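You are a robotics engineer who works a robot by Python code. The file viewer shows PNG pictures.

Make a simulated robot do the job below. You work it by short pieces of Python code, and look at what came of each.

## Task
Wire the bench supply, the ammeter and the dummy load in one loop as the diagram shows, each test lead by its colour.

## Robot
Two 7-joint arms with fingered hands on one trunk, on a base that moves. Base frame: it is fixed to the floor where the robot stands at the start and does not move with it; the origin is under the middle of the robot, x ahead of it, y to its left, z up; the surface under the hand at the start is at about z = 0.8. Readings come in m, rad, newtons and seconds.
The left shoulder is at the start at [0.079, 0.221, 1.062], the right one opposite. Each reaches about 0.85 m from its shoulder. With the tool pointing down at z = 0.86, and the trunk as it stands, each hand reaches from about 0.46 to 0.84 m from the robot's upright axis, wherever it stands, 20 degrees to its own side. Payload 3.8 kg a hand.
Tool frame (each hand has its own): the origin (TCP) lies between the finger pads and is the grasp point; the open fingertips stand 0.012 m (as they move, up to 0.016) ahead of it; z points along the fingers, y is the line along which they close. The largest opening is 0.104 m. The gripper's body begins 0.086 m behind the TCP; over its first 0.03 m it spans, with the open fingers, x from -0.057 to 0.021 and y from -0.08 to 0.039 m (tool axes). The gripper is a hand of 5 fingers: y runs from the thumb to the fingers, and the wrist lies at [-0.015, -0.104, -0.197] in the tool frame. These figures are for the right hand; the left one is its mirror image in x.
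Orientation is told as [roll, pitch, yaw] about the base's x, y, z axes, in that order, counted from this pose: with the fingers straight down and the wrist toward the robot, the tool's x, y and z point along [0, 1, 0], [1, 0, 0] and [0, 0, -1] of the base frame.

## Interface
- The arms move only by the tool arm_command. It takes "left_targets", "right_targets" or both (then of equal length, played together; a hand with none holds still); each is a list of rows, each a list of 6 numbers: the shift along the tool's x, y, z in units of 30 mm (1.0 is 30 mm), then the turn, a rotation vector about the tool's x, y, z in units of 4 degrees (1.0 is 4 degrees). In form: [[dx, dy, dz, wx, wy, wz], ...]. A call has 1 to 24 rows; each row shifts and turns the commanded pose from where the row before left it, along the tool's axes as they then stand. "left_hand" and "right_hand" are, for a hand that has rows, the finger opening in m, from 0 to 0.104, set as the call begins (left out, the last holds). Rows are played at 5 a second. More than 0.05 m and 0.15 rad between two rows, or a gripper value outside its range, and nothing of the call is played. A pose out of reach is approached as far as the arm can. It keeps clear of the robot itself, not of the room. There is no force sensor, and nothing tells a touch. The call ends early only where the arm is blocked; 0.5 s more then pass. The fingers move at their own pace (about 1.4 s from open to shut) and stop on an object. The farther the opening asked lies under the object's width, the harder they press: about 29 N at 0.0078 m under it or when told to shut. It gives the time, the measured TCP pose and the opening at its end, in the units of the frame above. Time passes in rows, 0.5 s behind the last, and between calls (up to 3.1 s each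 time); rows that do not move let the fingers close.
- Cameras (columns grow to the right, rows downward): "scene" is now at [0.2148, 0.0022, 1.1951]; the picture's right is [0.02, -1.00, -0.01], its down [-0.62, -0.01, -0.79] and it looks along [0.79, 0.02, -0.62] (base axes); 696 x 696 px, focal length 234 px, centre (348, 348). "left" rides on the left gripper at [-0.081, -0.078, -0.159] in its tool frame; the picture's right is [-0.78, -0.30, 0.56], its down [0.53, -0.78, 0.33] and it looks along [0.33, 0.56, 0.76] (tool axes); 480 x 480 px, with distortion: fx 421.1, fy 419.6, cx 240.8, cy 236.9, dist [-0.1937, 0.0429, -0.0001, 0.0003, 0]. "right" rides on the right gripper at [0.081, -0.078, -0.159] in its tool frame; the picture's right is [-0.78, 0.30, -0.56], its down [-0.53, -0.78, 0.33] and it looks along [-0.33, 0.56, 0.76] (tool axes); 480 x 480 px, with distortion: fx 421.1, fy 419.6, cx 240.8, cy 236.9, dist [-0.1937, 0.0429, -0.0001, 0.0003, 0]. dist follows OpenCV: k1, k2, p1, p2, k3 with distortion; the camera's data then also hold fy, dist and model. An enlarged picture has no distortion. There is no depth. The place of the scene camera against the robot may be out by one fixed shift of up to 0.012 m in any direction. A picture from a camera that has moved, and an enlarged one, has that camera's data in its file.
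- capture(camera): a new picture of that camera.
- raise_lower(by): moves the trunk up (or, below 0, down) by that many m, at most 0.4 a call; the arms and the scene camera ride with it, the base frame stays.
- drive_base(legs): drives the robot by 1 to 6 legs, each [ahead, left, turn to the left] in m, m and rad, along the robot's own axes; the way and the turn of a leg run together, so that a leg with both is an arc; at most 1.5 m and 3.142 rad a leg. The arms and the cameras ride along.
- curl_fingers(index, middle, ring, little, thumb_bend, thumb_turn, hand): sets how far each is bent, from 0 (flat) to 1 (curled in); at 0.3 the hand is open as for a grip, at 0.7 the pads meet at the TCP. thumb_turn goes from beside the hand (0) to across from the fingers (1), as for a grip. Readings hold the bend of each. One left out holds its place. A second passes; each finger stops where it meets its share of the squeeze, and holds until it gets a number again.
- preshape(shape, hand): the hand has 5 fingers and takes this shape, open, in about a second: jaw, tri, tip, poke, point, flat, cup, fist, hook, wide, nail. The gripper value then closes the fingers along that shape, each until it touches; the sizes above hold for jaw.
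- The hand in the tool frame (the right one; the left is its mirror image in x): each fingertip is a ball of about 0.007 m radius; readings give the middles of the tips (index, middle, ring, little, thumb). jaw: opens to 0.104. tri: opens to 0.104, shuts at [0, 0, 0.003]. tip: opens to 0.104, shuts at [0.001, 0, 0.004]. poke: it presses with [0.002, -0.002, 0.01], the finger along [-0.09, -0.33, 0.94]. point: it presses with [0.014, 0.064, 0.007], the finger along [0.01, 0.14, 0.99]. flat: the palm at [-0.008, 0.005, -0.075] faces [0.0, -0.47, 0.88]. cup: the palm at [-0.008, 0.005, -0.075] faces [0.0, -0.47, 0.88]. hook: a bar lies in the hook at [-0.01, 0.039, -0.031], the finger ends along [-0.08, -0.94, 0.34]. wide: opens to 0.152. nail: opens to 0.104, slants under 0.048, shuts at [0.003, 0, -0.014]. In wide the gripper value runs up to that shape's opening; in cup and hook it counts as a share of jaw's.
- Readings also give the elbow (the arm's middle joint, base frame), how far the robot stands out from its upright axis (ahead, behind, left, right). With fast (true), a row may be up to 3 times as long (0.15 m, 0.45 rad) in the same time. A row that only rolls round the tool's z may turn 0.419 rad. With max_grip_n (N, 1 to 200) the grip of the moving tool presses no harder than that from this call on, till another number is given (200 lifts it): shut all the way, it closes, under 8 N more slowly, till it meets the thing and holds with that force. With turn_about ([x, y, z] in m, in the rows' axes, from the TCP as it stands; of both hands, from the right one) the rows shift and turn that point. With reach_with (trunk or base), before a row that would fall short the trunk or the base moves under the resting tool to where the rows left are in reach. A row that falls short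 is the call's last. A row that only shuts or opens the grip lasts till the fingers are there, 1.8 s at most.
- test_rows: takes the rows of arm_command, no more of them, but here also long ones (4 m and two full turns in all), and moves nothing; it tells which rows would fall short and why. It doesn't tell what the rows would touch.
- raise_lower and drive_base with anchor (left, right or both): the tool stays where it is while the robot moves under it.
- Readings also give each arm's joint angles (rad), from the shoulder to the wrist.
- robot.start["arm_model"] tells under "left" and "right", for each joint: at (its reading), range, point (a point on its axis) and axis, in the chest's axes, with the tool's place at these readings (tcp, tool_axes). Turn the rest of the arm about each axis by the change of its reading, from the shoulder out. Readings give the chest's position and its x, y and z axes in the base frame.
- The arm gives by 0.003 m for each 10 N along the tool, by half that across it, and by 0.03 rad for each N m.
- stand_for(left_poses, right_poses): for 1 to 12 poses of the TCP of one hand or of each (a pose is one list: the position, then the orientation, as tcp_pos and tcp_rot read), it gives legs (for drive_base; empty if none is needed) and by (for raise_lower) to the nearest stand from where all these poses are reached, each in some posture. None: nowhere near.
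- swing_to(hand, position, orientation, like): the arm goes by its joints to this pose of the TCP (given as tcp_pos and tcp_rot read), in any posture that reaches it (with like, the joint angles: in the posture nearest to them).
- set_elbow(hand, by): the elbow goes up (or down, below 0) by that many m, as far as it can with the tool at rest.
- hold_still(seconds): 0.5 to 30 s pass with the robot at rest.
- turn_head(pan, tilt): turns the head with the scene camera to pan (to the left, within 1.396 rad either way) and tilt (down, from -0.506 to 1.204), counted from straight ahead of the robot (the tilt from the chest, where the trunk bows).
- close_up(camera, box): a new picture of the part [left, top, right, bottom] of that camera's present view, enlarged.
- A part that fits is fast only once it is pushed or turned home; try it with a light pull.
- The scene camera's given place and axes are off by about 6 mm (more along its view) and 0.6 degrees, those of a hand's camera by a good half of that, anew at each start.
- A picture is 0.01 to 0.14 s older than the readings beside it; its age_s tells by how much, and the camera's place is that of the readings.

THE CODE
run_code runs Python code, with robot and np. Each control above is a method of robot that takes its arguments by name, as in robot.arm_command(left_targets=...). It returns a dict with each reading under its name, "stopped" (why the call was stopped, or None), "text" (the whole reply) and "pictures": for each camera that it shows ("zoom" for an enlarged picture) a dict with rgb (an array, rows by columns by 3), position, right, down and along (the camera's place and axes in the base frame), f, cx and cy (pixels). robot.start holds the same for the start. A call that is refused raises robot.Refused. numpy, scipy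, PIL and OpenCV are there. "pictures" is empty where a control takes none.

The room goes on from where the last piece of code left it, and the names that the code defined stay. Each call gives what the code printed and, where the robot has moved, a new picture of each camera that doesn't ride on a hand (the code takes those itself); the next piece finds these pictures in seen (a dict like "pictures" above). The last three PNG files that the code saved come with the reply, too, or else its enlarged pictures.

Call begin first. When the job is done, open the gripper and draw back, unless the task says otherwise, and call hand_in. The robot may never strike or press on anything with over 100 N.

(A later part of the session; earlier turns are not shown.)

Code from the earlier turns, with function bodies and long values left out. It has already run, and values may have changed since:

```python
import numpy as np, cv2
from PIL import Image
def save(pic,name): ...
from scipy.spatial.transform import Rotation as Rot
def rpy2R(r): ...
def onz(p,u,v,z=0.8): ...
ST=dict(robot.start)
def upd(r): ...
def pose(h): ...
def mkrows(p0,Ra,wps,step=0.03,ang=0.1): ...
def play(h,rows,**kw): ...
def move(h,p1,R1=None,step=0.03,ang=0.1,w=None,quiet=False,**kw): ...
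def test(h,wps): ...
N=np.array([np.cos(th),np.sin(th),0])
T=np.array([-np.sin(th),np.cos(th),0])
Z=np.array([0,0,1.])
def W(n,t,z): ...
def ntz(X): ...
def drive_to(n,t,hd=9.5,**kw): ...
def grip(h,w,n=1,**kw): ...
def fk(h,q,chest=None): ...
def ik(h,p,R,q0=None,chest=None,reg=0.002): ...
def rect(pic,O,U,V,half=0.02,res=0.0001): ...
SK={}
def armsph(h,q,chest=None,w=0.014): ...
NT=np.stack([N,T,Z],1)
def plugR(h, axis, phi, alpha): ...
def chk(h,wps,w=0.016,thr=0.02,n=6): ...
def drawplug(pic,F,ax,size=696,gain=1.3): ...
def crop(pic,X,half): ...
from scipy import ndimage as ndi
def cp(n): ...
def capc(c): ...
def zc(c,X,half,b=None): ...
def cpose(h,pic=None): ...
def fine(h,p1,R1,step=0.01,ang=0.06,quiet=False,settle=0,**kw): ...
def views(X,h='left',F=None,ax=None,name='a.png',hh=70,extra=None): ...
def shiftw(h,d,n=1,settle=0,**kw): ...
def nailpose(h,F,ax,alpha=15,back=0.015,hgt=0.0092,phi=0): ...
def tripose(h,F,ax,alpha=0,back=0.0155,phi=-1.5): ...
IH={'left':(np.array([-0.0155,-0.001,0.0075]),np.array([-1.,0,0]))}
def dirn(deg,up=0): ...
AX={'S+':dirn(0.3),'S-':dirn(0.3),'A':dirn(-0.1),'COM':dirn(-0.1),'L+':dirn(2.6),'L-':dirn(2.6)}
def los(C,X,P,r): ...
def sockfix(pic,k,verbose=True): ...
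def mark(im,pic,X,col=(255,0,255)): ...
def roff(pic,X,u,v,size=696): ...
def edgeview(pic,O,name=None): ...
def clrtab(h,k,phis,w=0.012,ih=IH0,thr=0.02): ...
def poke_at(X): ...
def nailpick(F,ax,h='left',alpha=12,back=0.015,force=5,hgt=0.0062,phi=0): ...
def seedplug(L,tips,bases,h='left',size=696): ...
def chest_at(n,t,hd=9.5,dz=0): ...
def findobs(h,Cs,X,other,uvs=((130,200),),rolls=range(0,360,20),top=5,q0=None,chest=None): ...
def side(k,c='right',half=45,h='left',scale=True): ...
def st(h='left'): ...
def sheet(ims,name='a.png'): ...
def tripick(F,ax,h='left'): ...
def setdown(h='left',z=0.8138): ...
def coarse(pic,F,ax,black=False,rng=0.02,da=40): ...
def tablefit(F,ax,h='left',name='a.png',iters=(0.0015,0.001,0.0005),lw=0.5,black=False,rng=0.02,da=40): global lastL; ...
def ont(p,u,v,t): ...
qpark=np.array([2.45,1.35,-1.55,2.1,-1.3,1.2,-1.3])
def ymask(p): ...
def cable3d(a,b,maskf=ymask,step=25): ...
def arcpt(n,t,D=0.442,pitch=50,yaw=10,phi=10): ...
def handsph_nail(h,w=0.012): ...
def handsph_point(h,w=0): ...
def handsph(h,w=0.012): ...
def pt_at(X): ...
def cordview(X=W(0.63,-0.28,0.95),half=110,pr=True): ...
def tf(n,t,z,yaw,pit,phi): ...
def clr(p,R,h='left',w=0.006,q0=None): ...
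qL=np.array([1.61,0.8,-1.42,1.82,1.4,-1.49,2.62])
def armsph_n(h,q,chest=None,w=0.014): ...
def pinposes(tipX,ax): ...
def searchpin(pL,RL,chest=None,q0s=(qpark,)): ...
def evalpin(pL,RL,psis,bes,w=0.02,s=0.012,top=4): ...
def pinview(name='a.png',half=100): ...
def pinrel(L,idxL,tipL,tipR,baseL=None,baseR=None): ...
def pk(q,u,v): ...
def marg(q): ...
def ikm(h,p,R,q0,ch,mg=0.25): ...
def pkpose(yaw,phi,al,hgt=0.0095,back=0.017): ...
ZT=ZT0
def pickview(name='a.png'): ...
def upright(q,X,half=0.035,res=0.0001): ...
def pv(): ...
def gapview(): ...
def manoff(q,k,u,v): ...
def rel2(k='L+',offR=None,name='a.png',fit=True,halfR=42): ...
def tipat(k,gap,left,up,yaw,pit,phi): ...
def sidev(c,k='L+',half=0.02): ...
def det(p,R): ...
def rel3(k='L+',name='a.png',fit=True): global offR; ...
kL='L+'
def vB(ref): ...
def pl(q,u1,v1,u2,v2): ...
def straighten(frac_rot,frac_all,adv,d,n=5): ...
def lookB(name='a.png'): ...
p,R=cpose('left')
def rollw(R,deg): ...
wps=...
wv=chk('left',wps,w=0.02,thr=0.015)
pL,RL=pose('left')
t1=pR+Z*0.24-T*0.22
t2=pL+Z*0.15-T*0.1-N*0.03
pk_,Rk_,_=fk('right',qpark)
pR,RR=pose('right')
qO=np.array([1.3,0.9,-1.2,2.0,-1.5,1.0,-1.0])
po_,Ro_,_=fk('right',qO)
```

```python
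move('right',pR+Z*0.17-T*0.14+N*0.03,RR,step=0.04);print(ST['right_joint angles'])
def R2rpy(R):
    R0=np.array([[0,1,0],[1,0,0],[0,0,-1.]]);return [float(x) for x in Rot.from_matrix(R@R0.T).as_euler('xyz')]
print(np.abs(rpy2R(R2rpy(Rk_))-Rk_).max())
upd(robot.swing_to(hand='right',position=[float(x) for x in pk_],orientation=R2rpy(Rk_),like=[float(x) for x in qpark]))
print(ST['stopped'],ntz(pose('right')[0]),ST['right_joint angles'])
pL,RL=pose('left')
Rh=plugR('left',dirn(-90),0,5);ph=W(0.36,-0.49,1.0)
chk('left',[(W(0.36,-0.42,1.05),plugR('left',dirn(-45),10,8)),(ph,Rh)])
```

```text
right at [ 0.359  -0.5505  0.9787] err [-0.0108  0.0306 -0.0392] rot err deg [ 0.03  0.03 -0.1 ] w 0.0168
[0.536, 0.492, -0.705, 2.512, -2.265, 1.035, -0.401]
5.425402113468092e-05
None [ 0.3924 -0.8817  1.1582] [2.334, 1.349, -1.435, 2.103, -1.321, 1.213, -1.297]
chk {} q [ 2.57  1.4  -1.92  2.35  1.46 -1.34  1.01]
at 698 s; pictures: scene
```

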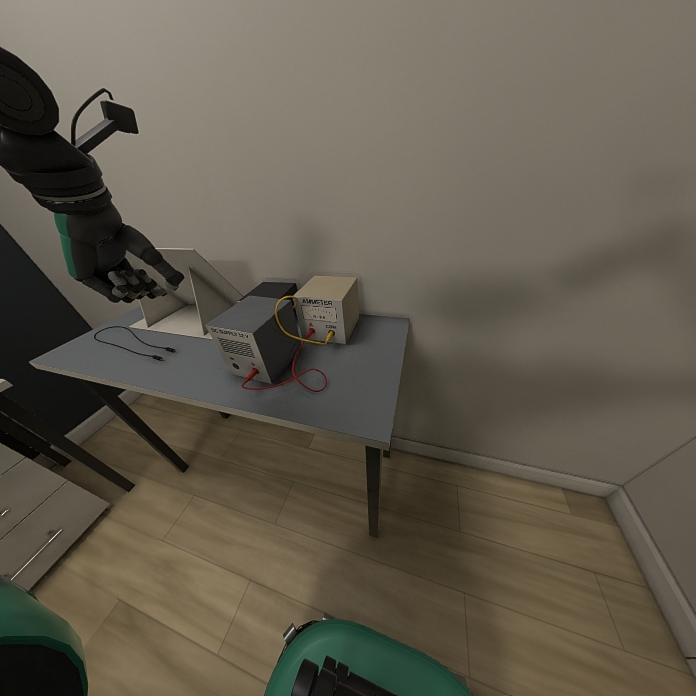

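```python
wps=[(W(0.39,-0.40,1.06),plugR('left',dirn(-45),10,8)),(W(0.44,-0.47,1.03),Rh)]
wv=chk('left',wps)
assert not wv
play('left',mkrows(*pose('left'),wps,0.04,0.14));print(ST['left_joint angles'])
drive_to(-0.09,-0.22,9.5);print(ST['stopped'])
upd(robot.turn_head(pan=0.15,tilt=0.45))
s=zc('scene',W(0.46,0.12,0.8),130);a=capc('left')
sheet([s['rgb'],cv2.resize(a['rgb'],(696,696))]);print(ntz(pose('left')[0]))
```

```text
chk {} q [ 2.51  1.22 -1.9   2.01  1.52 -1.27  0.85]
[2.473, 1.218, -1.847, 2.011, 1.524, -1.288, 0.846]
base n,t,hd [-0.0913 -0.2237] 9.797578296737077
None
[0.434  0.0195 1.0303]
at 706 s; pictures: scene, a.png
```

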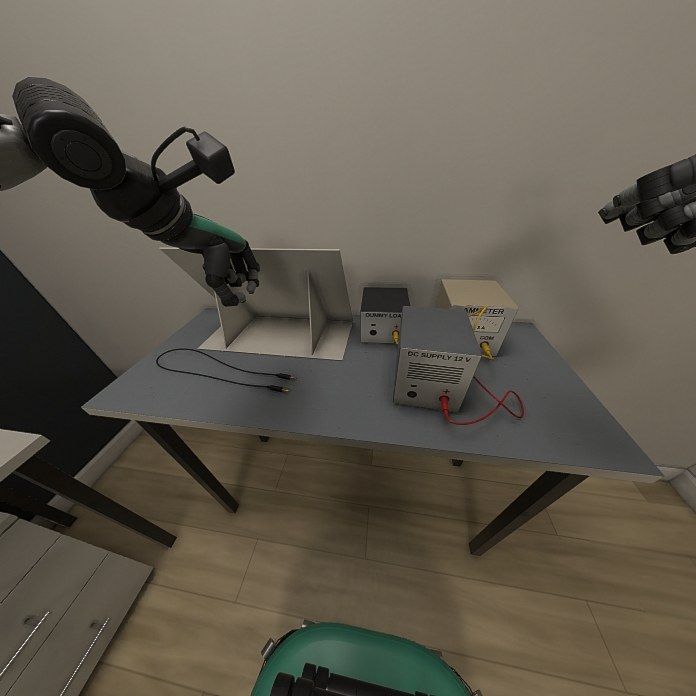

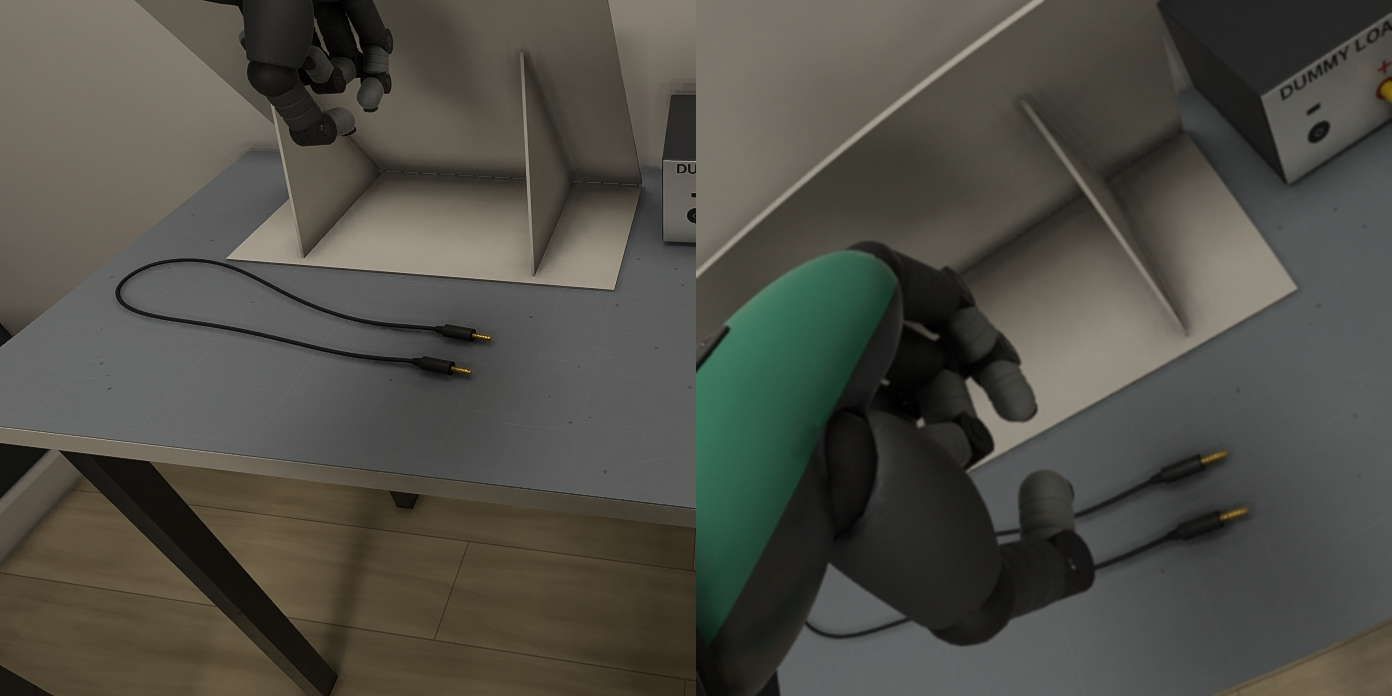

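```python
zc_=ZT+0.006
Ff,tf_=onz(s,473,336,zc_),onz(s,492,339,zc_);Fn_,tn_=onz(s,452,369,zc_),onz(s,472,373,zc_)
print(ntz(Ff),ntz(tf_),ntz(Fn_),ntz(tn_))
cp=[(436,329),(400,326),(360,320),(320,308),(280,290),(240,270),(210,261),(180,260),(150,266),(127,279),(117,294),(123,306),(145,315),(190,322),(240,331),(290,342),(340,352),(380,358),(412,361)]
Pc=np.array([ntz(onz(s,u,v,ZT+0.002)) for u,v in cp]);print(Pc[:,:2].round(3).tolist(),np.linalg.norm(np.diff(Pc,axis=0),axis=1).sum())
move('left',W(0.465,0.03,0.90),Rh,step=0.035)
a=zc('left',(Ff+Fn_)/2,130)
Ff,af=tablefit(Ff,(tf_-Ff)/np.linalg.norm(tf_-Ff),black=True,lw=2.0,rng=0.01,da=15,name='b.png')
Fn_,an_=tablefit(Fn_,(tn_-Fn_)/np.linalg.norm(tn_-Fn_),black=True,lw=2.0,rng=0.01,da=15,name='c.png')
Image.fromarray(np.clip(rect(a,(Ff+Fn_)/2,-T,-N,0.06,0.0002)*1.6,0,255).astype(np.uint8)).save('a.png')
```

```text
[0.4815 0.0103 0.805 ] [ 0.4799 -0.0079  0.805 ] [0.442  0.0148 0.805 ] [ 0.4398 -0.0038  0.805 ]
[[0.49, 0.05], [0.49, 0.085], [0.493, 0.126], [0.504, 0.173], [0.524, 0.228], [0.549, 0.29], [0.559, 0.333], [0.557, 0.367], [0.544, 0.392], [0.522, 0.401], [0.5, 0.392], [0.484, 0.372], [0.475, 0.34], [0.471, 0.288], [0.466, 0.232], [0.458, 0.176], [0.452, 0.124], [0.45, 0.085], [0.45, 0.055]] 0.7495844794377264
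left at [0.452  0.1061 0.8997] err [-0.0017 -0.0002 -0.0003] rot err deg [-0.15 -0.03  0.18] w 0.0195
fit F [0.4799 0.0107 0.805 ] tip [ 0.4799 -0.0073  0.805 ] ax [ 0.0021 -1.     -0.    ] n 44 med res mm 0.0910806986818183 dr [-0.0002  0.    ]
fit F [0.4408 0.0154 0.805 ] tip [ 0.4392 -0.0026  0.805 ] ax [-0.0876 -0.9962 -0.    ] n 44 med res mm 0.0629002944256508 dr [-0.0001 -0.0001]
at 707 s; pictures: scene, b.png, c.png, a.png
```

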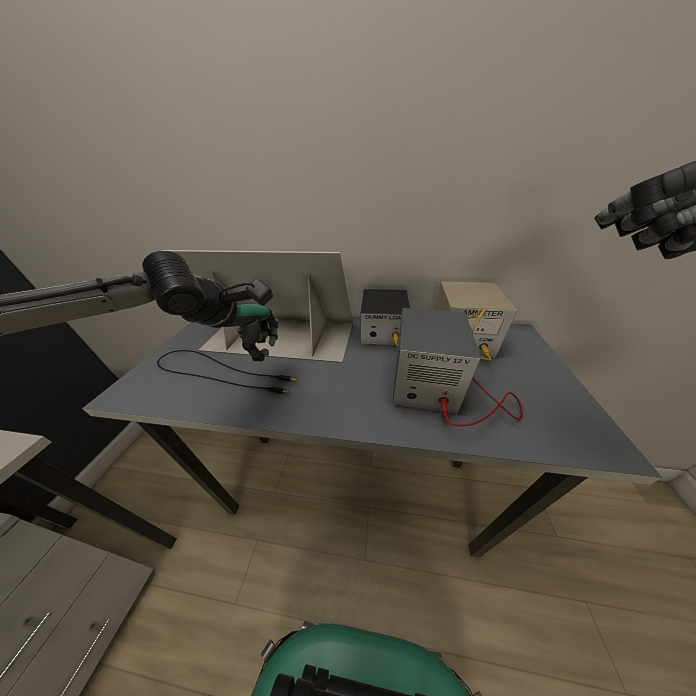

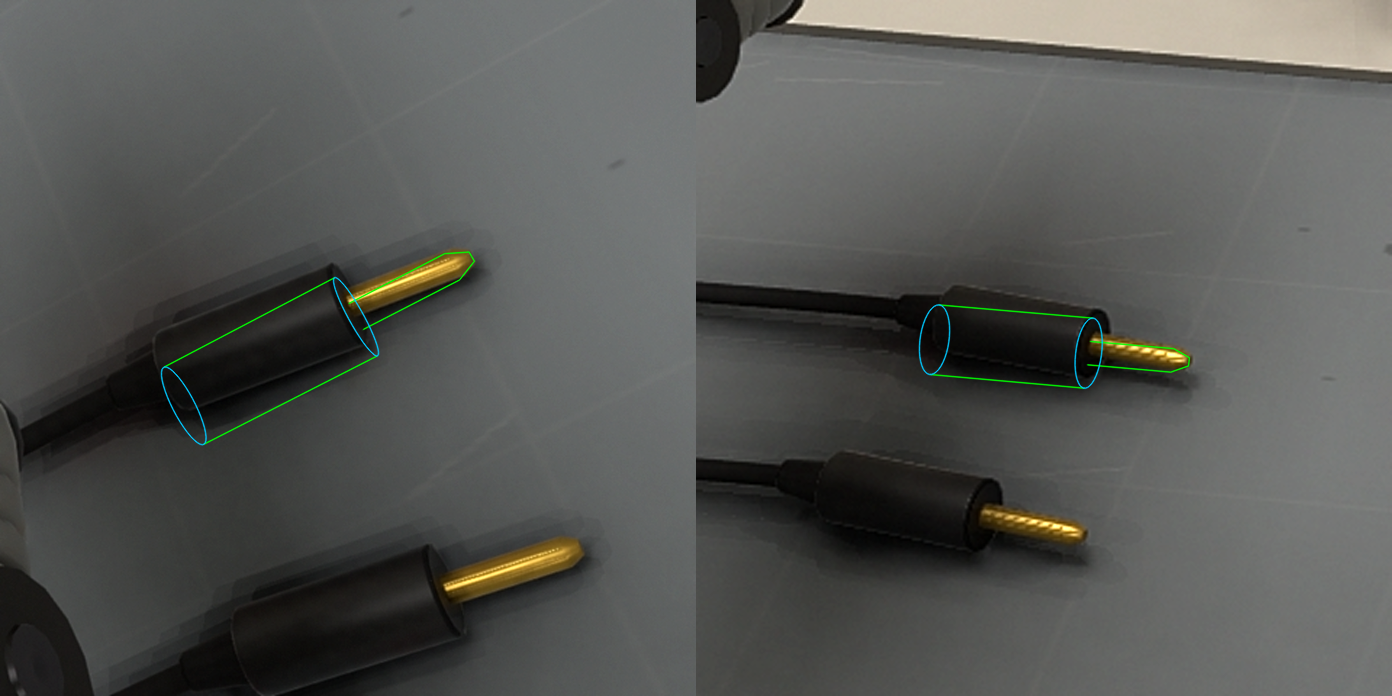

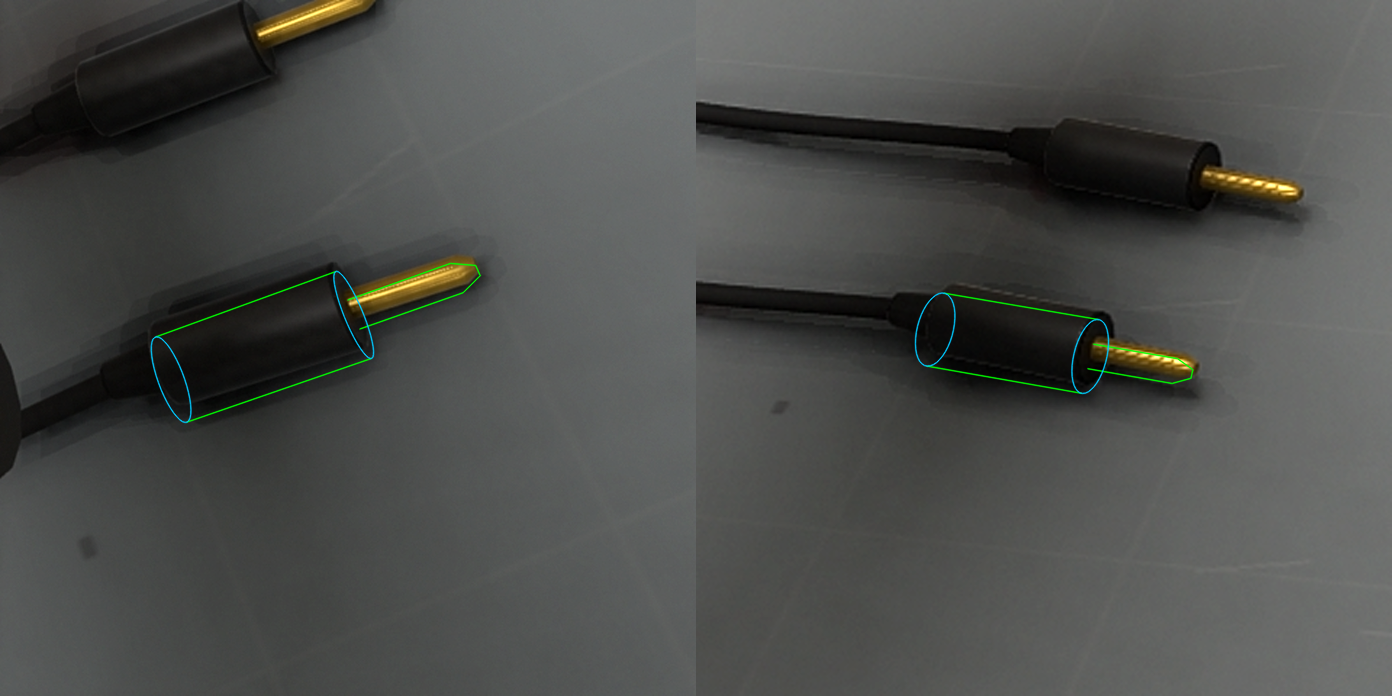

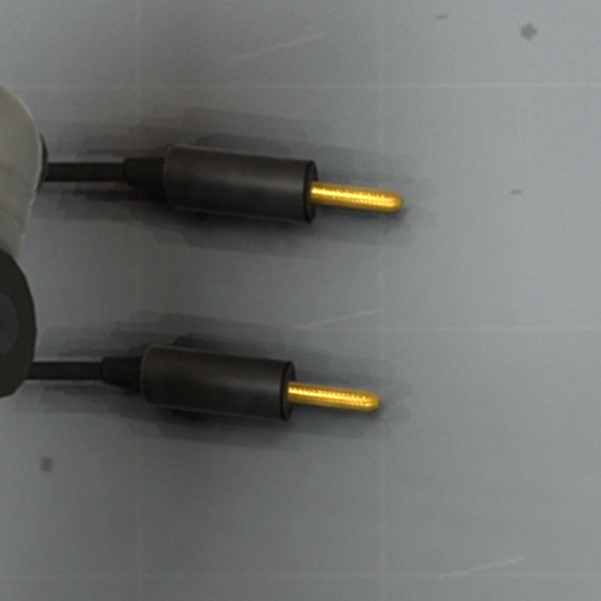

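```python
def pinfit(F,ax,h='left',name='a.png',rng=0.02,zc0=None):
    zc0=ZT+0.006 if zc0 is None else zc0
    F=F.copy();F[2]=zc0;q=zc(h,F+ax*0.002,100);res=0.0001;O=F+ax*0.005
    im=rect(q,O,-T,-N,0.035,res);f=im.astype(np.float32);k=im.shape[0]//2
    m=((f[...,0]-f[...,2])/(f.sum(2)+20)>0.10)&(f[...,0]>f[...,2]+14)
    m=ndi.binary_closing(ndi.binary_opening(m,iterations=2),iterations=6);lb,n=ndi.label(m);best=None
    for i in range(1,n+1):
        yy,xx=np.where(lb==i)
        if len(yy)<2500:continue
        dd=np.hypot(yy.mean()-k,xx.mean()-k)
        if best is None or dd<best[0]:best=(dd,xx,yy)
    Pp=np.c_[best[1],best[2]].astype(float);c=Pp.mean(0);u=np.linalg.svd(Pp-c,full_matrices=False)[2][0]
    if (-T*u[0]-N*u[1])@ax<0:u=-u
    s=(Pp-c)@u;v=np.array([-u[1],u[0]]);t=(Pp-c)@v;smax=np.percentile(s,99.9)
    ss=np.arange(smax-150,smax-45,10);mid=[(t[abs(s-x)<5].max()+t[abs(s-x)<5].min())/2 for x in ss];b=np.polyfit(ss,mid,1)
    tp=c+u*smax+v*np.polyval(b,smax);u=u+v*b[0];u/=np.linalg.norm(u)
    a_=-T*u[0]-N*u[1];tip=O-T*(tp[0]-k)*res-N*(tp[1]-k)*res;F=tip-a_*0.0185
    s2=crop(zc('scene',F,58),F-a_*0.008,150)
    sheet([drawplug(x,F,a_,gain=1.6) for x in(q,s2)],name);print('F',ntz(F),'yaw',round(np.degrees(np.arctan2(a_@T,a_@N)),1),'len',(smax-s.min())*res)
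    return F,a_
upd(robot.preshape(shape='tri',hand='left'));grip('left',0.024,1)
Ff,af=W(0.4832,0.0103,0.805),dirn(-96)
Pg,Rg=tripose('left',Ff,af);chk('left',[(Pg+Z*0.035,Rg),(Pg,Rg)],w=0.024)
fine('left',Pg+Z*0.035,Rg,step=0.015,settle=1)
Ff,af=pinfit(Ff,af);st()
```

```text
chk {'table': (0.0008, 'thumb')} q [ 2.05  1.13 -2.06  1.92  1.03 -0.81  0.95]
left ntz [0.4855 0.0253 0.8469] err mm [ 0.74 -0.39  0.13] rot [0.05 0.02 0.09] w 0.0241
F [0.4817 0.0109 0.805 ] yaw -97.0 len 0.019684794258224073
0.0241 [-0.0078, 0.0196, 0.004] [-0.0001, -0.0198, 0.0028] [0.4855 0.0253 0.8469]
at 711 s; pictures: scene, a.png
```

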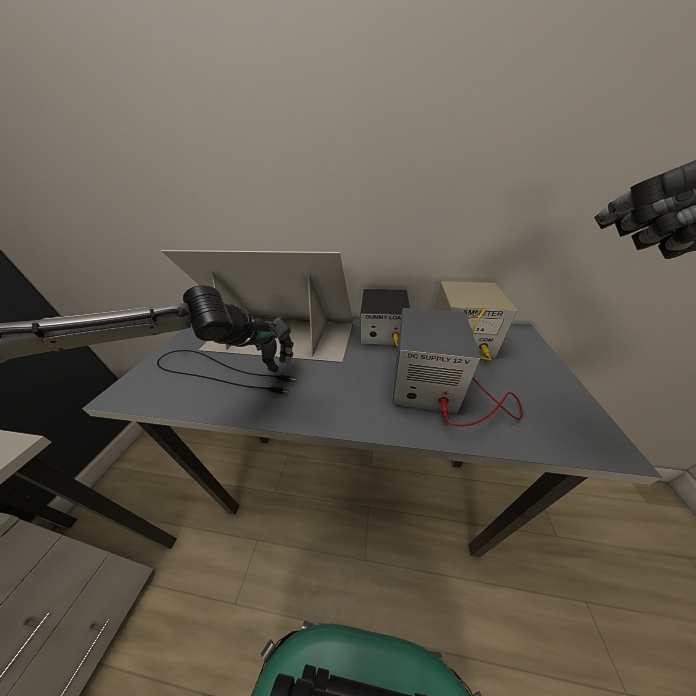

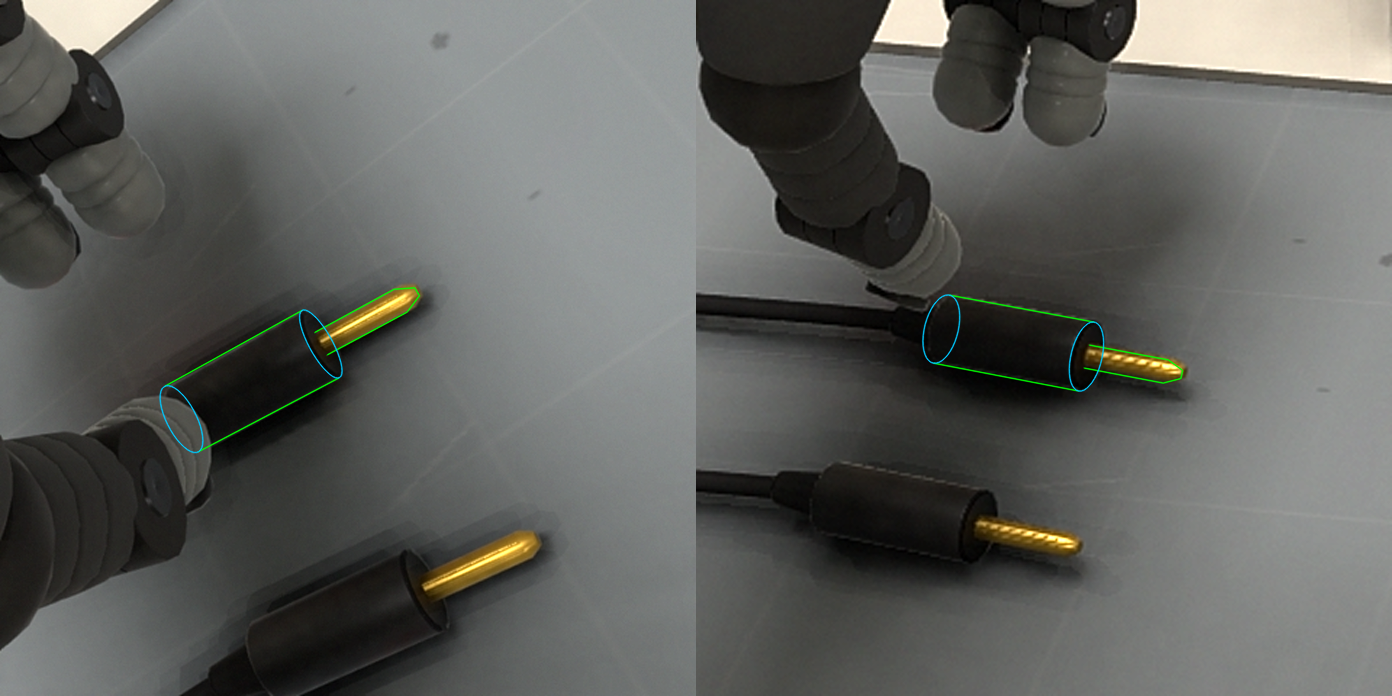

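```python
tripick(Ff,af)
p,R=cpose('left')
Rn_=Rot.from_rotvec(Z*np.radians(12)).as_matrix()@R
pn=p+W(0.022,-0.08,0)-Z*0.003
wv=chk('left',[(pn,Rn_)],w=0.012,thr=0.02)
play('left',mkrows(p,R,[(pn,Rn_)],0.01,0.05)+[[0.]*6]);st()
p,R=cpose('left');views(p+R@IH['left'][0],F=p+R@IH['left'][0],ax=R@IH['left'][1],hh=100)
print(ntz(p))
```

```text
err [ 1.2444 -1.1673  4.407 ]
0.003 [-0.0089, 0.0084, 0.0051] [0.0, -0.0128, 0.0044] [0.4837 0.0252 0.8202]
chk {'table': (0.0063, 'index')} q [ 2.    0.84 -1.99  1.85  0.94 -1.03  1.36]
0.0041 [-0.0088, 0.0084, 0.0045] [0.0012, -0.0129, 0.0035] [ 0.5069 -0.0522  0.8166]
[ 0.5069 -0.0522  0.8166]
at 720 s; pictures: scene, a.png
```

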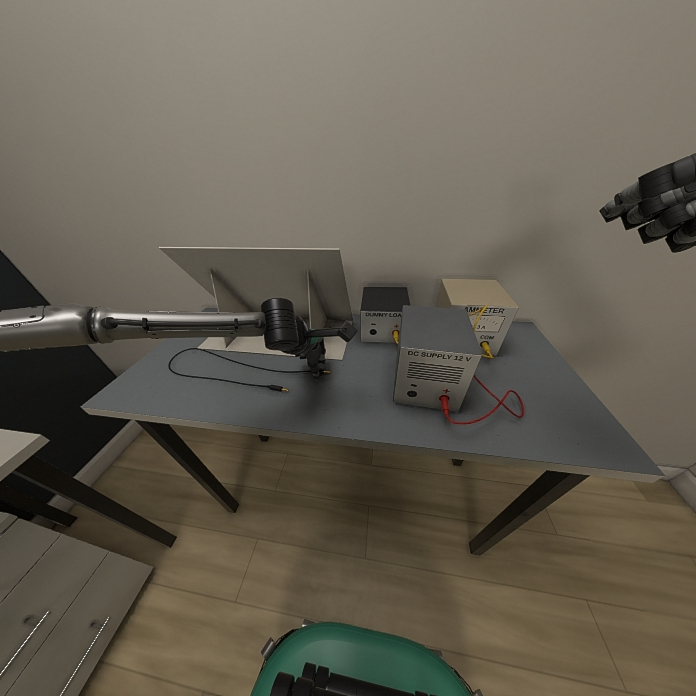

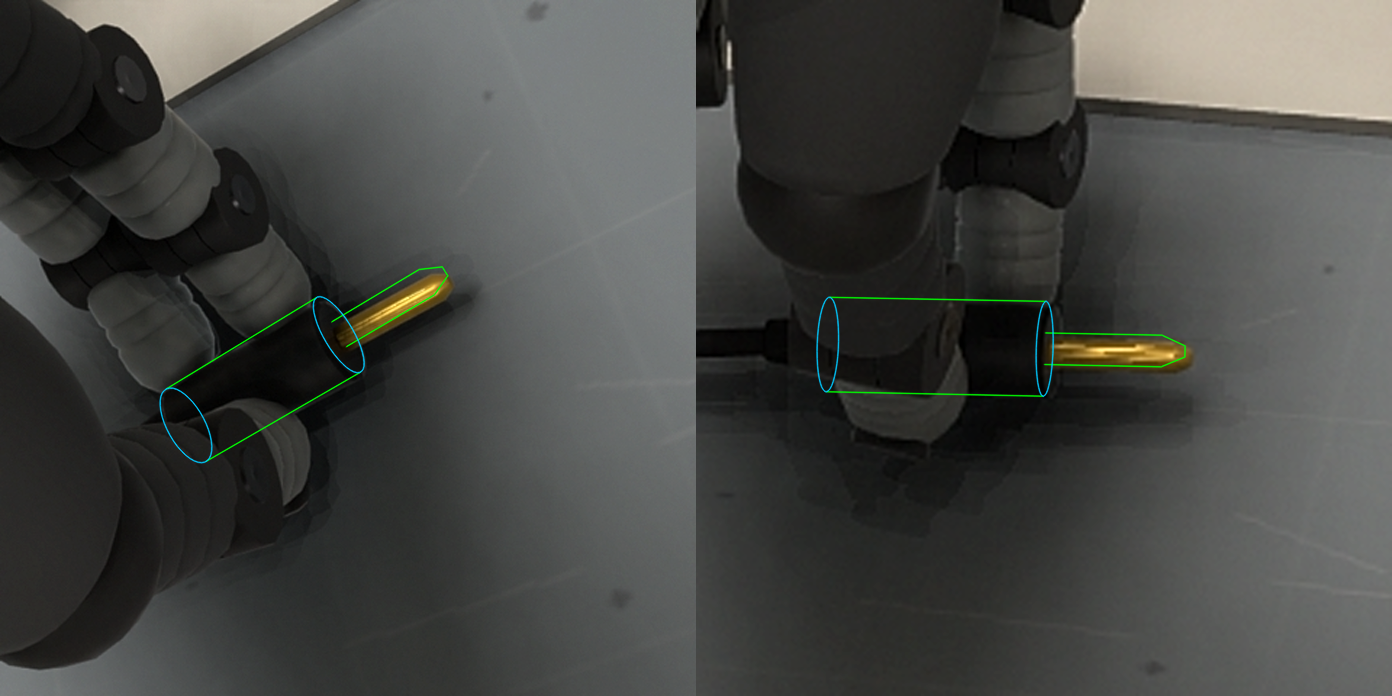

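```python
Ff,af=setdown()
shiftw('left',Z*0.04,n=2)
upd(robot.preshape(shape='nail',hand='left'));grip('left',0.022,1)
Pg,Rg=nailpose('left',Ff,af,13,0.017,0.0062)
fine('left',Pg+Z*0.035,Rg,step=0.015,settle=1)
Ff,af=pinfit(Ff,af);st()
Pg,Rg=nailpose('left',Ff,af,13,0.017,0.0062);chk('left',[(Pg,Rg)],w=0.022)
```

```text
left ntz [ 0.5063 -0.0486  0.8247] err mm [ 1.05  1.19 -1.04] rot [ 0.41 -0.35  0.12] w 0.0211
F [ 0.5078 -0.0681  0.805 ] yaw -87.1 len 0.018803201203784897
0.0211 [-0.0026, 0.0176, -0.0129] [-0.002, -0.0192, -0.0149] [ 0.5063 -0.0486  0.8247]
chk {'board': (0.0164, 'index'), 'table': (-0.0038, 'index')} q [ 1.94  0.95 -1.99  1.84  1.   -0.76  1.31]
at 730 s; pictures: scene, a.png
```

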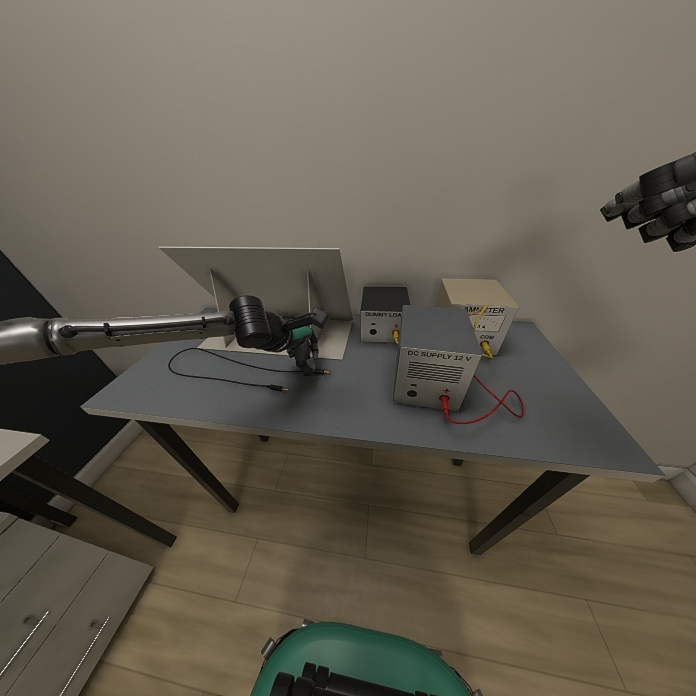

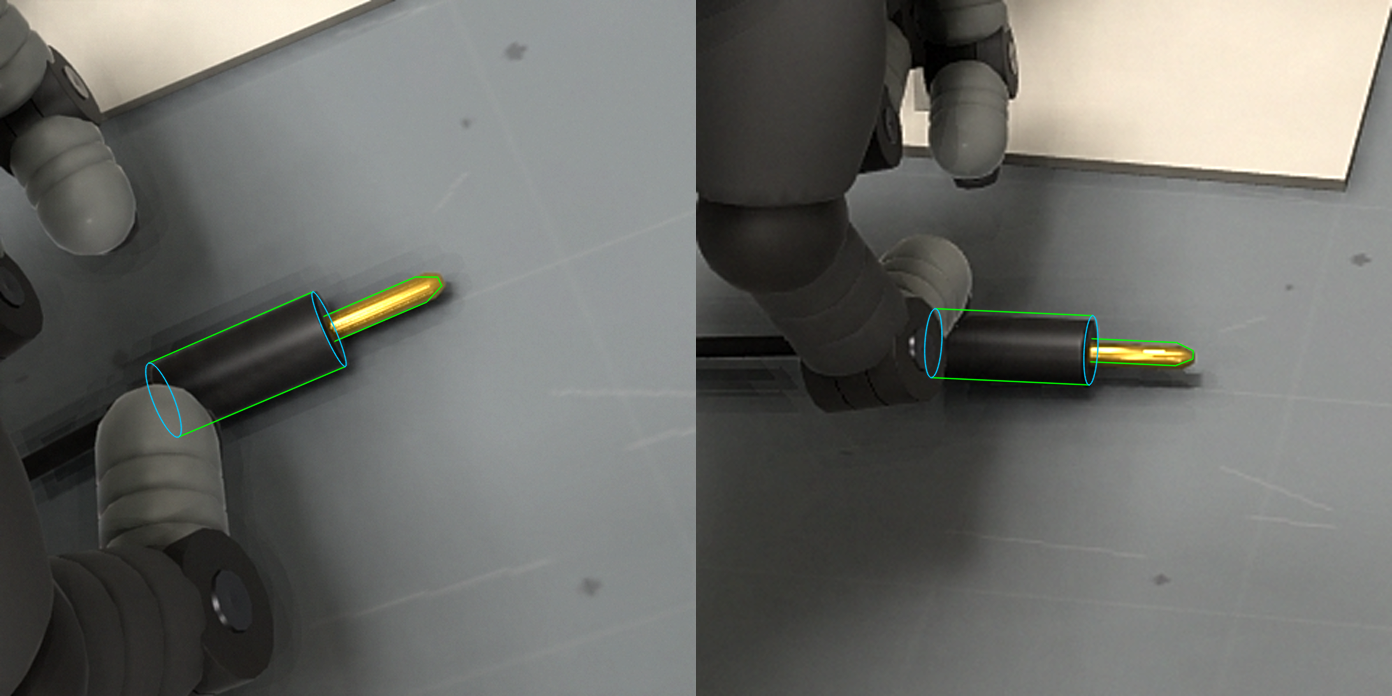

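```python
nailpick(Ff,af,alpha=13,back=0.0175)
grip('left',0.0,n=1,max_grip_n=13);st()
p,R=cpose('left');print(IH['left']);L=views(p+R@IH['left'][0],F=p+R@IH['left'][0],ax=R@IH['left'][1],hh=75)
```

```text
down err mm [-1.4132 -0.6956  1.8917]
0.0074 [-0.0045, 0.0089, -0.0138] [-0.0024, -0.0127, -0.0159] err [-1.0353 -0.8319  1.4994]
0.0066 [-0.0034, 0.0102, -0.013] [-0.0024, -0.0127, -0.0159] [ 0.506  -0.0507  0.8063]
0.0066 [-0.004, 0.0082, -0.0136] [-0.0021, -0.0132, -0.0157] [ 0.506  -0.0508  0.8062]
(array([-0.0194,  0.001 , -0.0086]), array([-0.9742, -0.0001,  0.2256]))
at 736 s; pictures: scene, a.png
```

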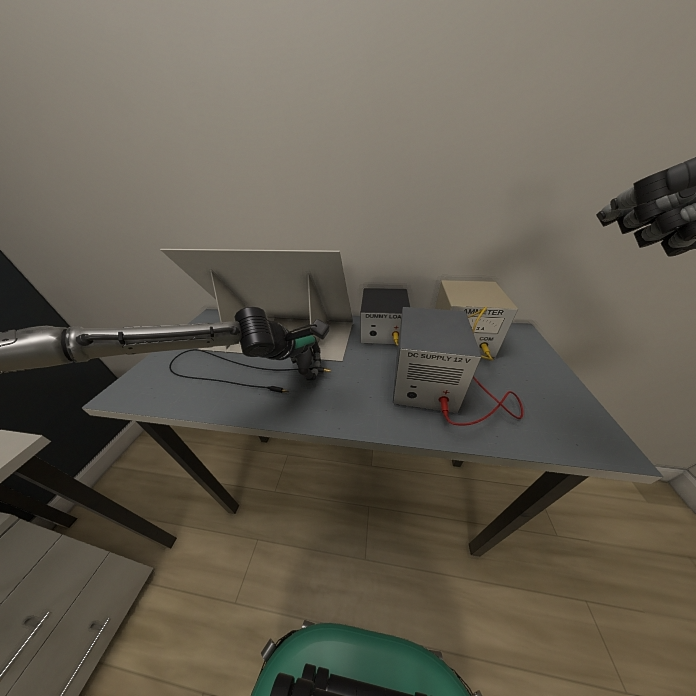

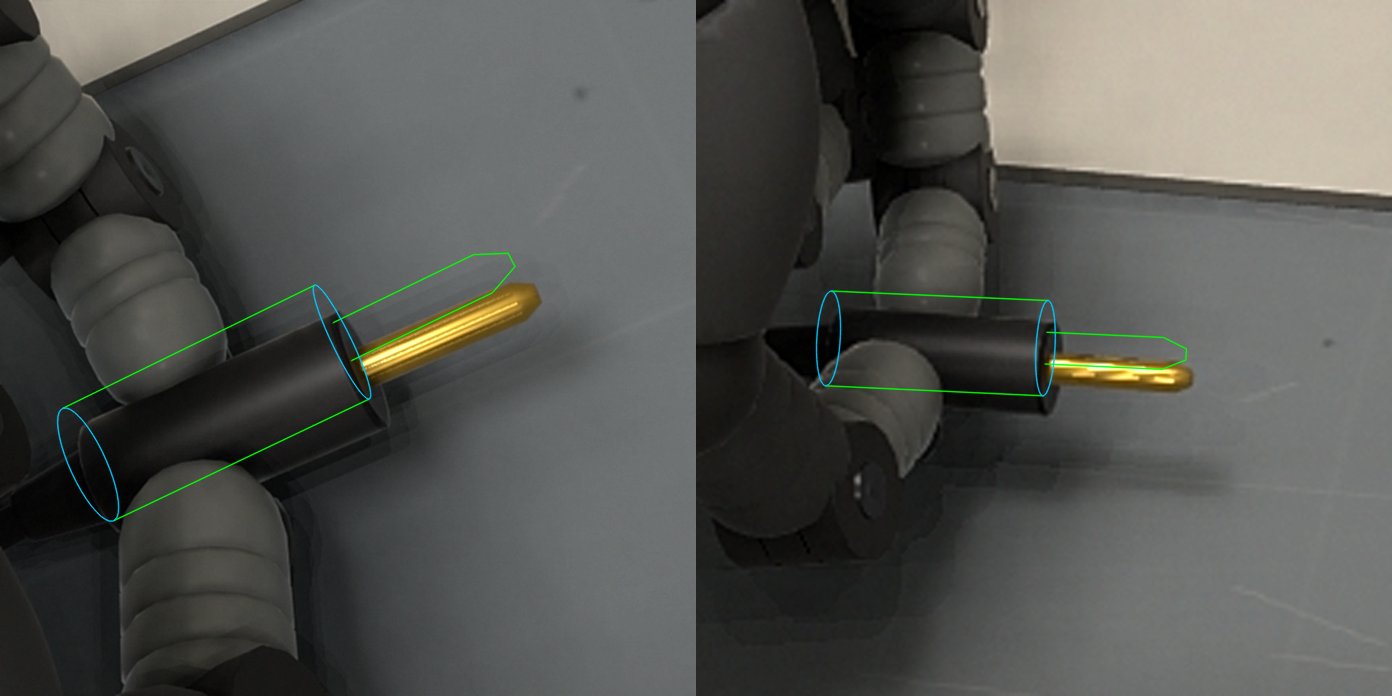

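```python
seedplug(L,[(541,297),(497,378)],[(362,372),(355,368)])
kL='L-';Lf=np.cross(Z,AX[kL])
path=[(0.52,-0.10,0.845,-75,0,3),(0.55,-0.15,0.875,-40,0,14),(0.60,-0.18,0.89,-10,0,24),(0.615,-0.185,0.88,2,0,27)]
wps=[tf(*x) for x in path]+[tipat(kL,0.03,0,0.004,0,0,27)]
for i in range(len(wps)):chk('left',wps[:i+1],w=0.006,thr=0.02)
for phi in (22,27,32):
    print(phi,clr(*tipat(kL,-0.018,0,0,0,0,phi),q0=qL))
q1,_=ik('left',*tipat(kL,0.0,0,0,0,0,27),qL);o1=armsph('left',q1,w=0.006);q2,_=ik('left',*wps[1],qL);o2=armsph('left',q2,w=0.006)
oth=(np.vstack([o1[0],o2[0]]),np.r_[o1[1],o2[1]],o1[2]+o2[2])
X=SK[kL]-AX[kL]*0.01
oA=findobs('right',[W(0.54,-0.54,1.17),W(0.53,-0.58,1.17),W(0.54,-0.52,1.2)],X,oth,uvs=((130,200),(100,100)),top=6)
print([round(los(o[7],X,o1[0],o1[1]),4) for o in oA[:6]])
```

```text
[0.0003, 0.0003] [0.0003, 0.0003] (array([-0.0208, -0.0028, -0.0085]), array([-0.9766, -0.0596,  0.2066]))
chk {'table': (0.016, 'index')} q [ 1.99  0.8  -1.93  1.81  1.05 -1.05  1.6 ]
chk {'table': (0.016, 'index')} q [ 1.99  0.46 -1.82  1.48  1.31 -1.43  2.07]
chk {'table': (0.016, 'index')} q [ 1.93  0.17 -1.73  0.96  1.47 -1.56  2.34]
chk {'table': (0.016, 'index')} q [ 1.89  0.06 -1.71  0.77  1.5  -1.57  2.47]
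chk {'table': (0.016, 'index'), 'supply': (0.0197, 'flange')} q [ 1.85  0.17 -1.74  0.98  1.47 -1.52  2.59]
22 ({'supply': (0.0098, 'flange'), 'load': (0.0114, 'thumb')}, np.float64(0.0024), array([ 1.75, -0.22, -1.58,  0.23,  1.25, -1.53,  2.23]))
27 ({'load': (0.0099, 'thumb')}, np.float64(0.0004), array([ 1.75, -0.1 , -1.54,  0.41,  1.28, -1.52,  2.29]))
32 ({'table': (0.0197, 'index'), 'load': (0.0099, 'thumb'), 'board': (0.0062, 'wrist')}, np.float64(0.0002), array([ 1.74, -0.  , -1.5 ,  0.54,  1.32, -1.5 ,  2.33]))
    1.7 cam [ 0.53 -0.58  1.17] tcp [ 0.4966 -0.4248  1.0561] [ 2.01  1.18 -1.54  1.6  -0.9   1.19 -1.15] (0.1064, 'ring') other 0.176 los 0.0102
    1.72 cam [ 0.54 -0.52  1.2 ] tcp [ 0.504  -0.3833  1.0651] [ 2.07  1.05 -1.54  1.58 -1.02  1.23 -1.08] (0.0913, 'ring') other 0.135 los 0.0107
    1.77 cam [ 0.54 -0.54  1.17] tcp [ 0.5047 -0.3925  1.0467] [ 2.01  1.11 -1.55  1.6  -0.97  1.16 -1.12] (0.079, 'ring') other 0.141 los 0.0104
    1.81 cam [ 0.54 -0.52  1.2 ] tcp [ 0.506  -0.4011  1.0487] [ 1.99  1.07 -1.5   1.53 -1.01  1.2  -1.52] (0.0922, 'index') other 0.149 los 0.0107
    1.99 cam [ 0.54 -0.54  1.17] tcp [ 0.506  -0.4091  1.0289] [ 1.93  1.12 -1.51  1.54 -0.95  1.14 -1.56] (0.0813, 'index') other 0.156 los 0.0104
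    1.99 cam [ 0.54 -0.52  1.2 ] tcp [ 0.4673 -0.379   1.0859] [ 2.04  1.05 -1.49  1.52 -0.82  1.38 -1.2 ] (0.1029, 'index') other 0.141 los 0.0107
[np.float64(0.0102), np.float64(0.0107), np.float64(0.0104), np.float64(0.0107), np.float64(0.0104), np.float64(0.0107)]
at 736 s; pictures: none, as the robot has not moved
```

```python
move('left',*wps[0],step=0.012,ang=0.07);st()
drive_to(-0.04,-0.24,9.5,anchor='left');print(ST['stopped']);st()
oA=findobs('right',[W(0.54,-0.54,1.17),W(0.54,-0.52,1.2)],X,oth,uvs=((130,200),),top=2)
pA,RA=oA[0][1],oA[0][2]
wv=chk('right',[(pA,RA)]);assert not wv
move('right',pA,RA,step=0.04,ang=0.13)
wv=chk('left',wps[1:],w=0.006,thr=0.012);assert not wv
play('left',mkrows(*pose('left'),wps[1:4],0.014,0.08));st()
save(zc('scene',W(0.5,0.0,0.82),150),'a.png')
```

```text
left at [0.522  0.0045 0.8325] err [-0.0005 -0.0002  0.0002] rot err deg [0.12 0.18 0.03] w 0.0066
0.0066 [-0.004, 0.0091, -0.013] [-0.0021, -0.0132, -0.0157] [ 0.5154 -0.0821  0.8323]
base n,t,hd [-0.0404 -0.2387] 9.396507840145501
None
0.0061 [-0.0035, 0.0094, -0.0143] [-0.0034, -0.0121, -0.0149] [ 0.5157 -0.0818  0.8331]
    1.33 cam [ 0.54 -0.52  1.2 ] tcp [ 0.506  -0.4011  1.0487] [ 2.05  1.2  -1.53  1.78 -1.02  1.16 -1.39] (0.0922, 'index') other 0.149 los 0.0107
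    1.46 cam [ 0.54 -0.52  1.2 ] tcp [ 0.504  -0.3833  1.0651] [ 2.12  1.16 -1.55  1.82 -1.04  1.19 -0.95] (0.0913, 'ring') other 0.135 los 0.0107
chk {} q [ 2.07  1.2  -1.55  1.78 -1.02  1.15 -1.4 ]
right at [ 0.5642 -0.3113  1.0495] err [-0.0011  0.0008  0.0008] rot err deg [-0.02 -0.22  0.13] w 0.0168
chk {} q [ 1.92  0.36 -1.78  1.35  1.5  -1.52  2.77]
0.0065 [-0.0035, 0.0094, -0.0143] [-0.0028, -0.0135, -0.016] [ 0.5964 -0.1912  0.8698]
at 747 s; pictures: scene, a.png
```

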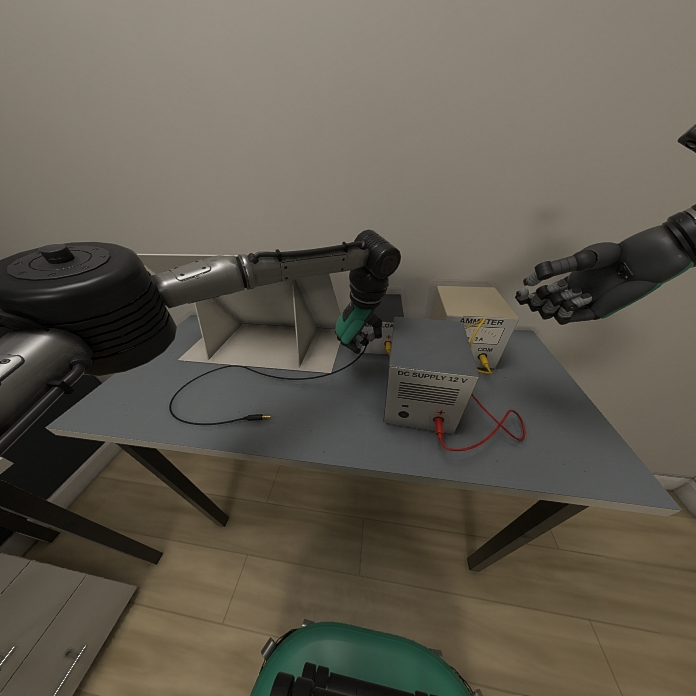

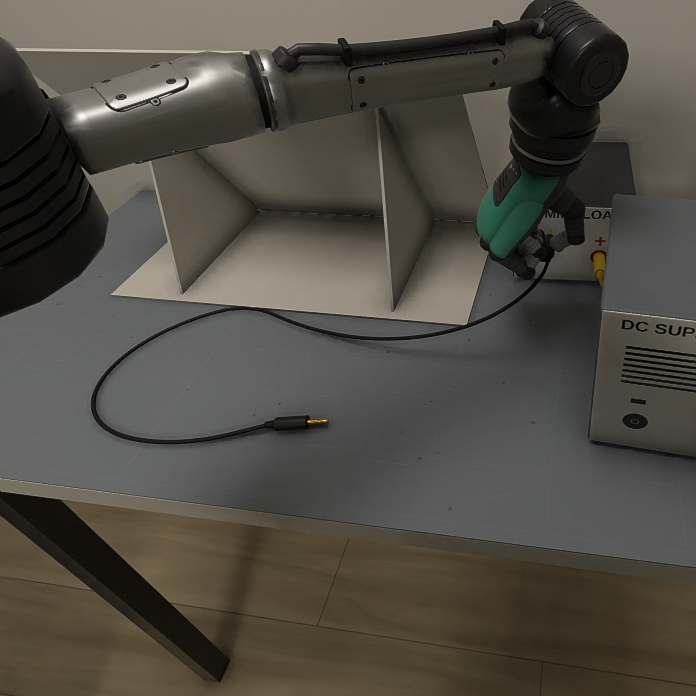

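```python
w1=tipat(kL,0.02,0,0.002,0,0,27)
wv=chk('left',[w1],w=0.006,thr=0.01);assert not wv
fine('left',*w1,step=0.01,ang=0.04,settle=2);st()
def two(k,name='a.png',hl=100,hr=42):
    p,R=cpose('left');F=p+R@IH['left'][0];ax=R@IH['left'][1]
    a=zc('left',(F+SK[k])/2,hl);c=zc('right',(F+SK[k])/2,hr);ims=[]
    for q in(a,c):
        off,sc,_=sockfix(q,k)
        if sc>0.75:q['position']=q['position']+off
        im=drawplug(q,F,ax,gain=1.5);mark(im,q,SK[k]);ims.append(im)
    sheet(ims,name);return a,c
a,c=two(kL)
```

```text
chk {} q [ 1.89  0.35 -1.76  1.31  1.48 -1.53  2.74]
left ntz [ 0.5837 -0.1829  0.8281] err mm [-0.51  0.6  -0.87] rot [-0.03 -0.02 -0.06] w 0.0058
0.0058 [-0.0047, 0.0092, -0.0129] [-0.0034, -0.0131, -0.015] [ 0.5836 -0.183   0.8281]
left socket L- score 0.37 r 0.0106 rms 0.92 shift mm [ -0.33 -12.19  -0.29]
right socket L- score 0.91 r 0.0102 rms 0.59 shift mm [ 1.81 -1.24 -0.66]
at 756 s; pictures: scene, a.png
```

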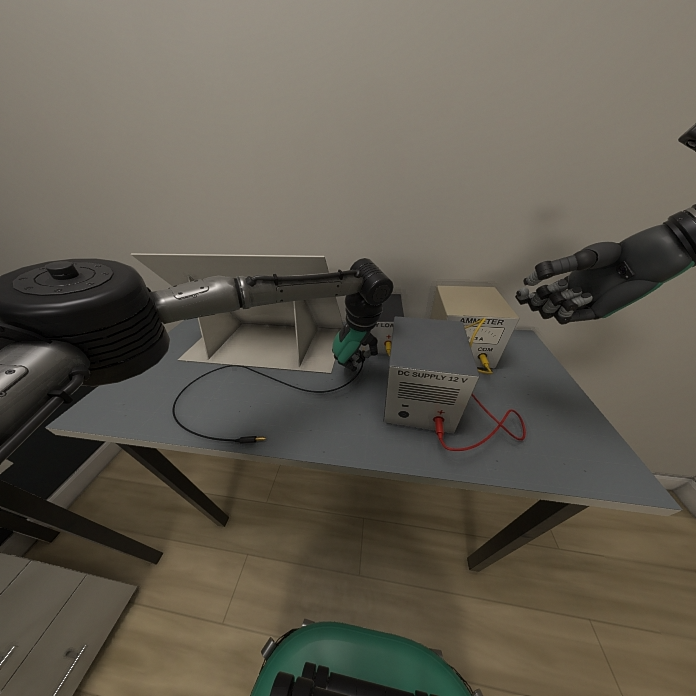

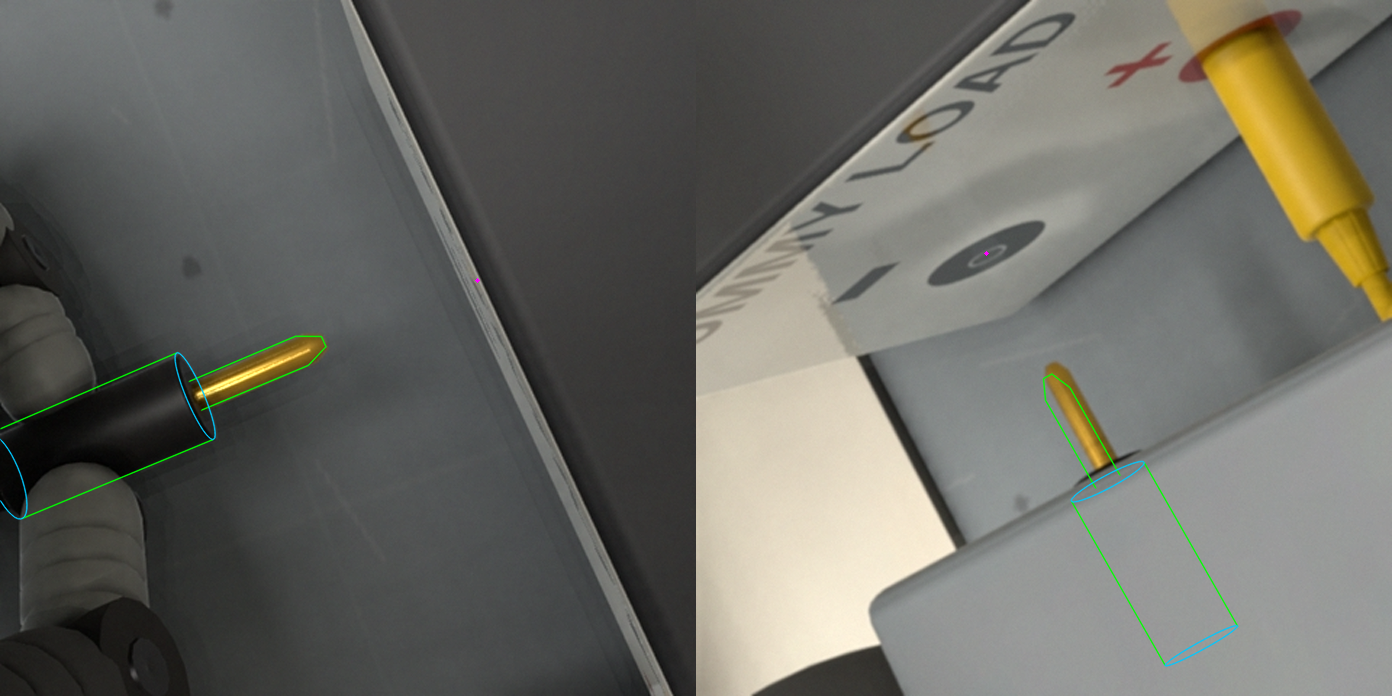

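```python
shiftw('left',AX[kL]*0.0135+Lf*0.0-Z*0.001,n=3,settle=2);st()
def lookS(k,name='a.png',thr=0.6):
    q=zc('right',SK[k]-AX[k]*0.01,40);off,sc,_=sockfix(q,k,False)
    if sc>thr:q['position']=q['position']+off
    p,R=cpose('left');a=zc('left',p+R@np.array([-0.02,0,-0.008]),75)
    d=q['position']-SK[k];ca=d@AX[k];d-=AX[k]*ca
    print('score',round(float(sc),2),'w',ST['left_width'],ntz(p),'to cam',ntz(d/np.linalg.norm(d)),'px per mm along sight',round(17.4*abs(ca)/np.linalg.norm(d),2))
    sheet([np.clip(cv2.resize(a['rgb'],(696,696),interpolation=cv2.INTER_CUBIC)*1.5,0,255).astype(np.uint8),sidev(q,k)],name);return a,q
a,q=lookS(kL)
```

```text
0.0058 [-0.0047, 0.0092, -0.0129] [-0.0034, -0.0131, -0.015] [ 0.5965 -0.184   0.8265]
score 0.89 w 0.0058 [ 0.5964 -0.1839  0.8266] to cam [ 0.0309 -0.6796  0.7329] px per mm along sight 4.1
V [ 0.0332 -0.7321 -0.6803]
at 758 s; pictures: scene, a.png
```

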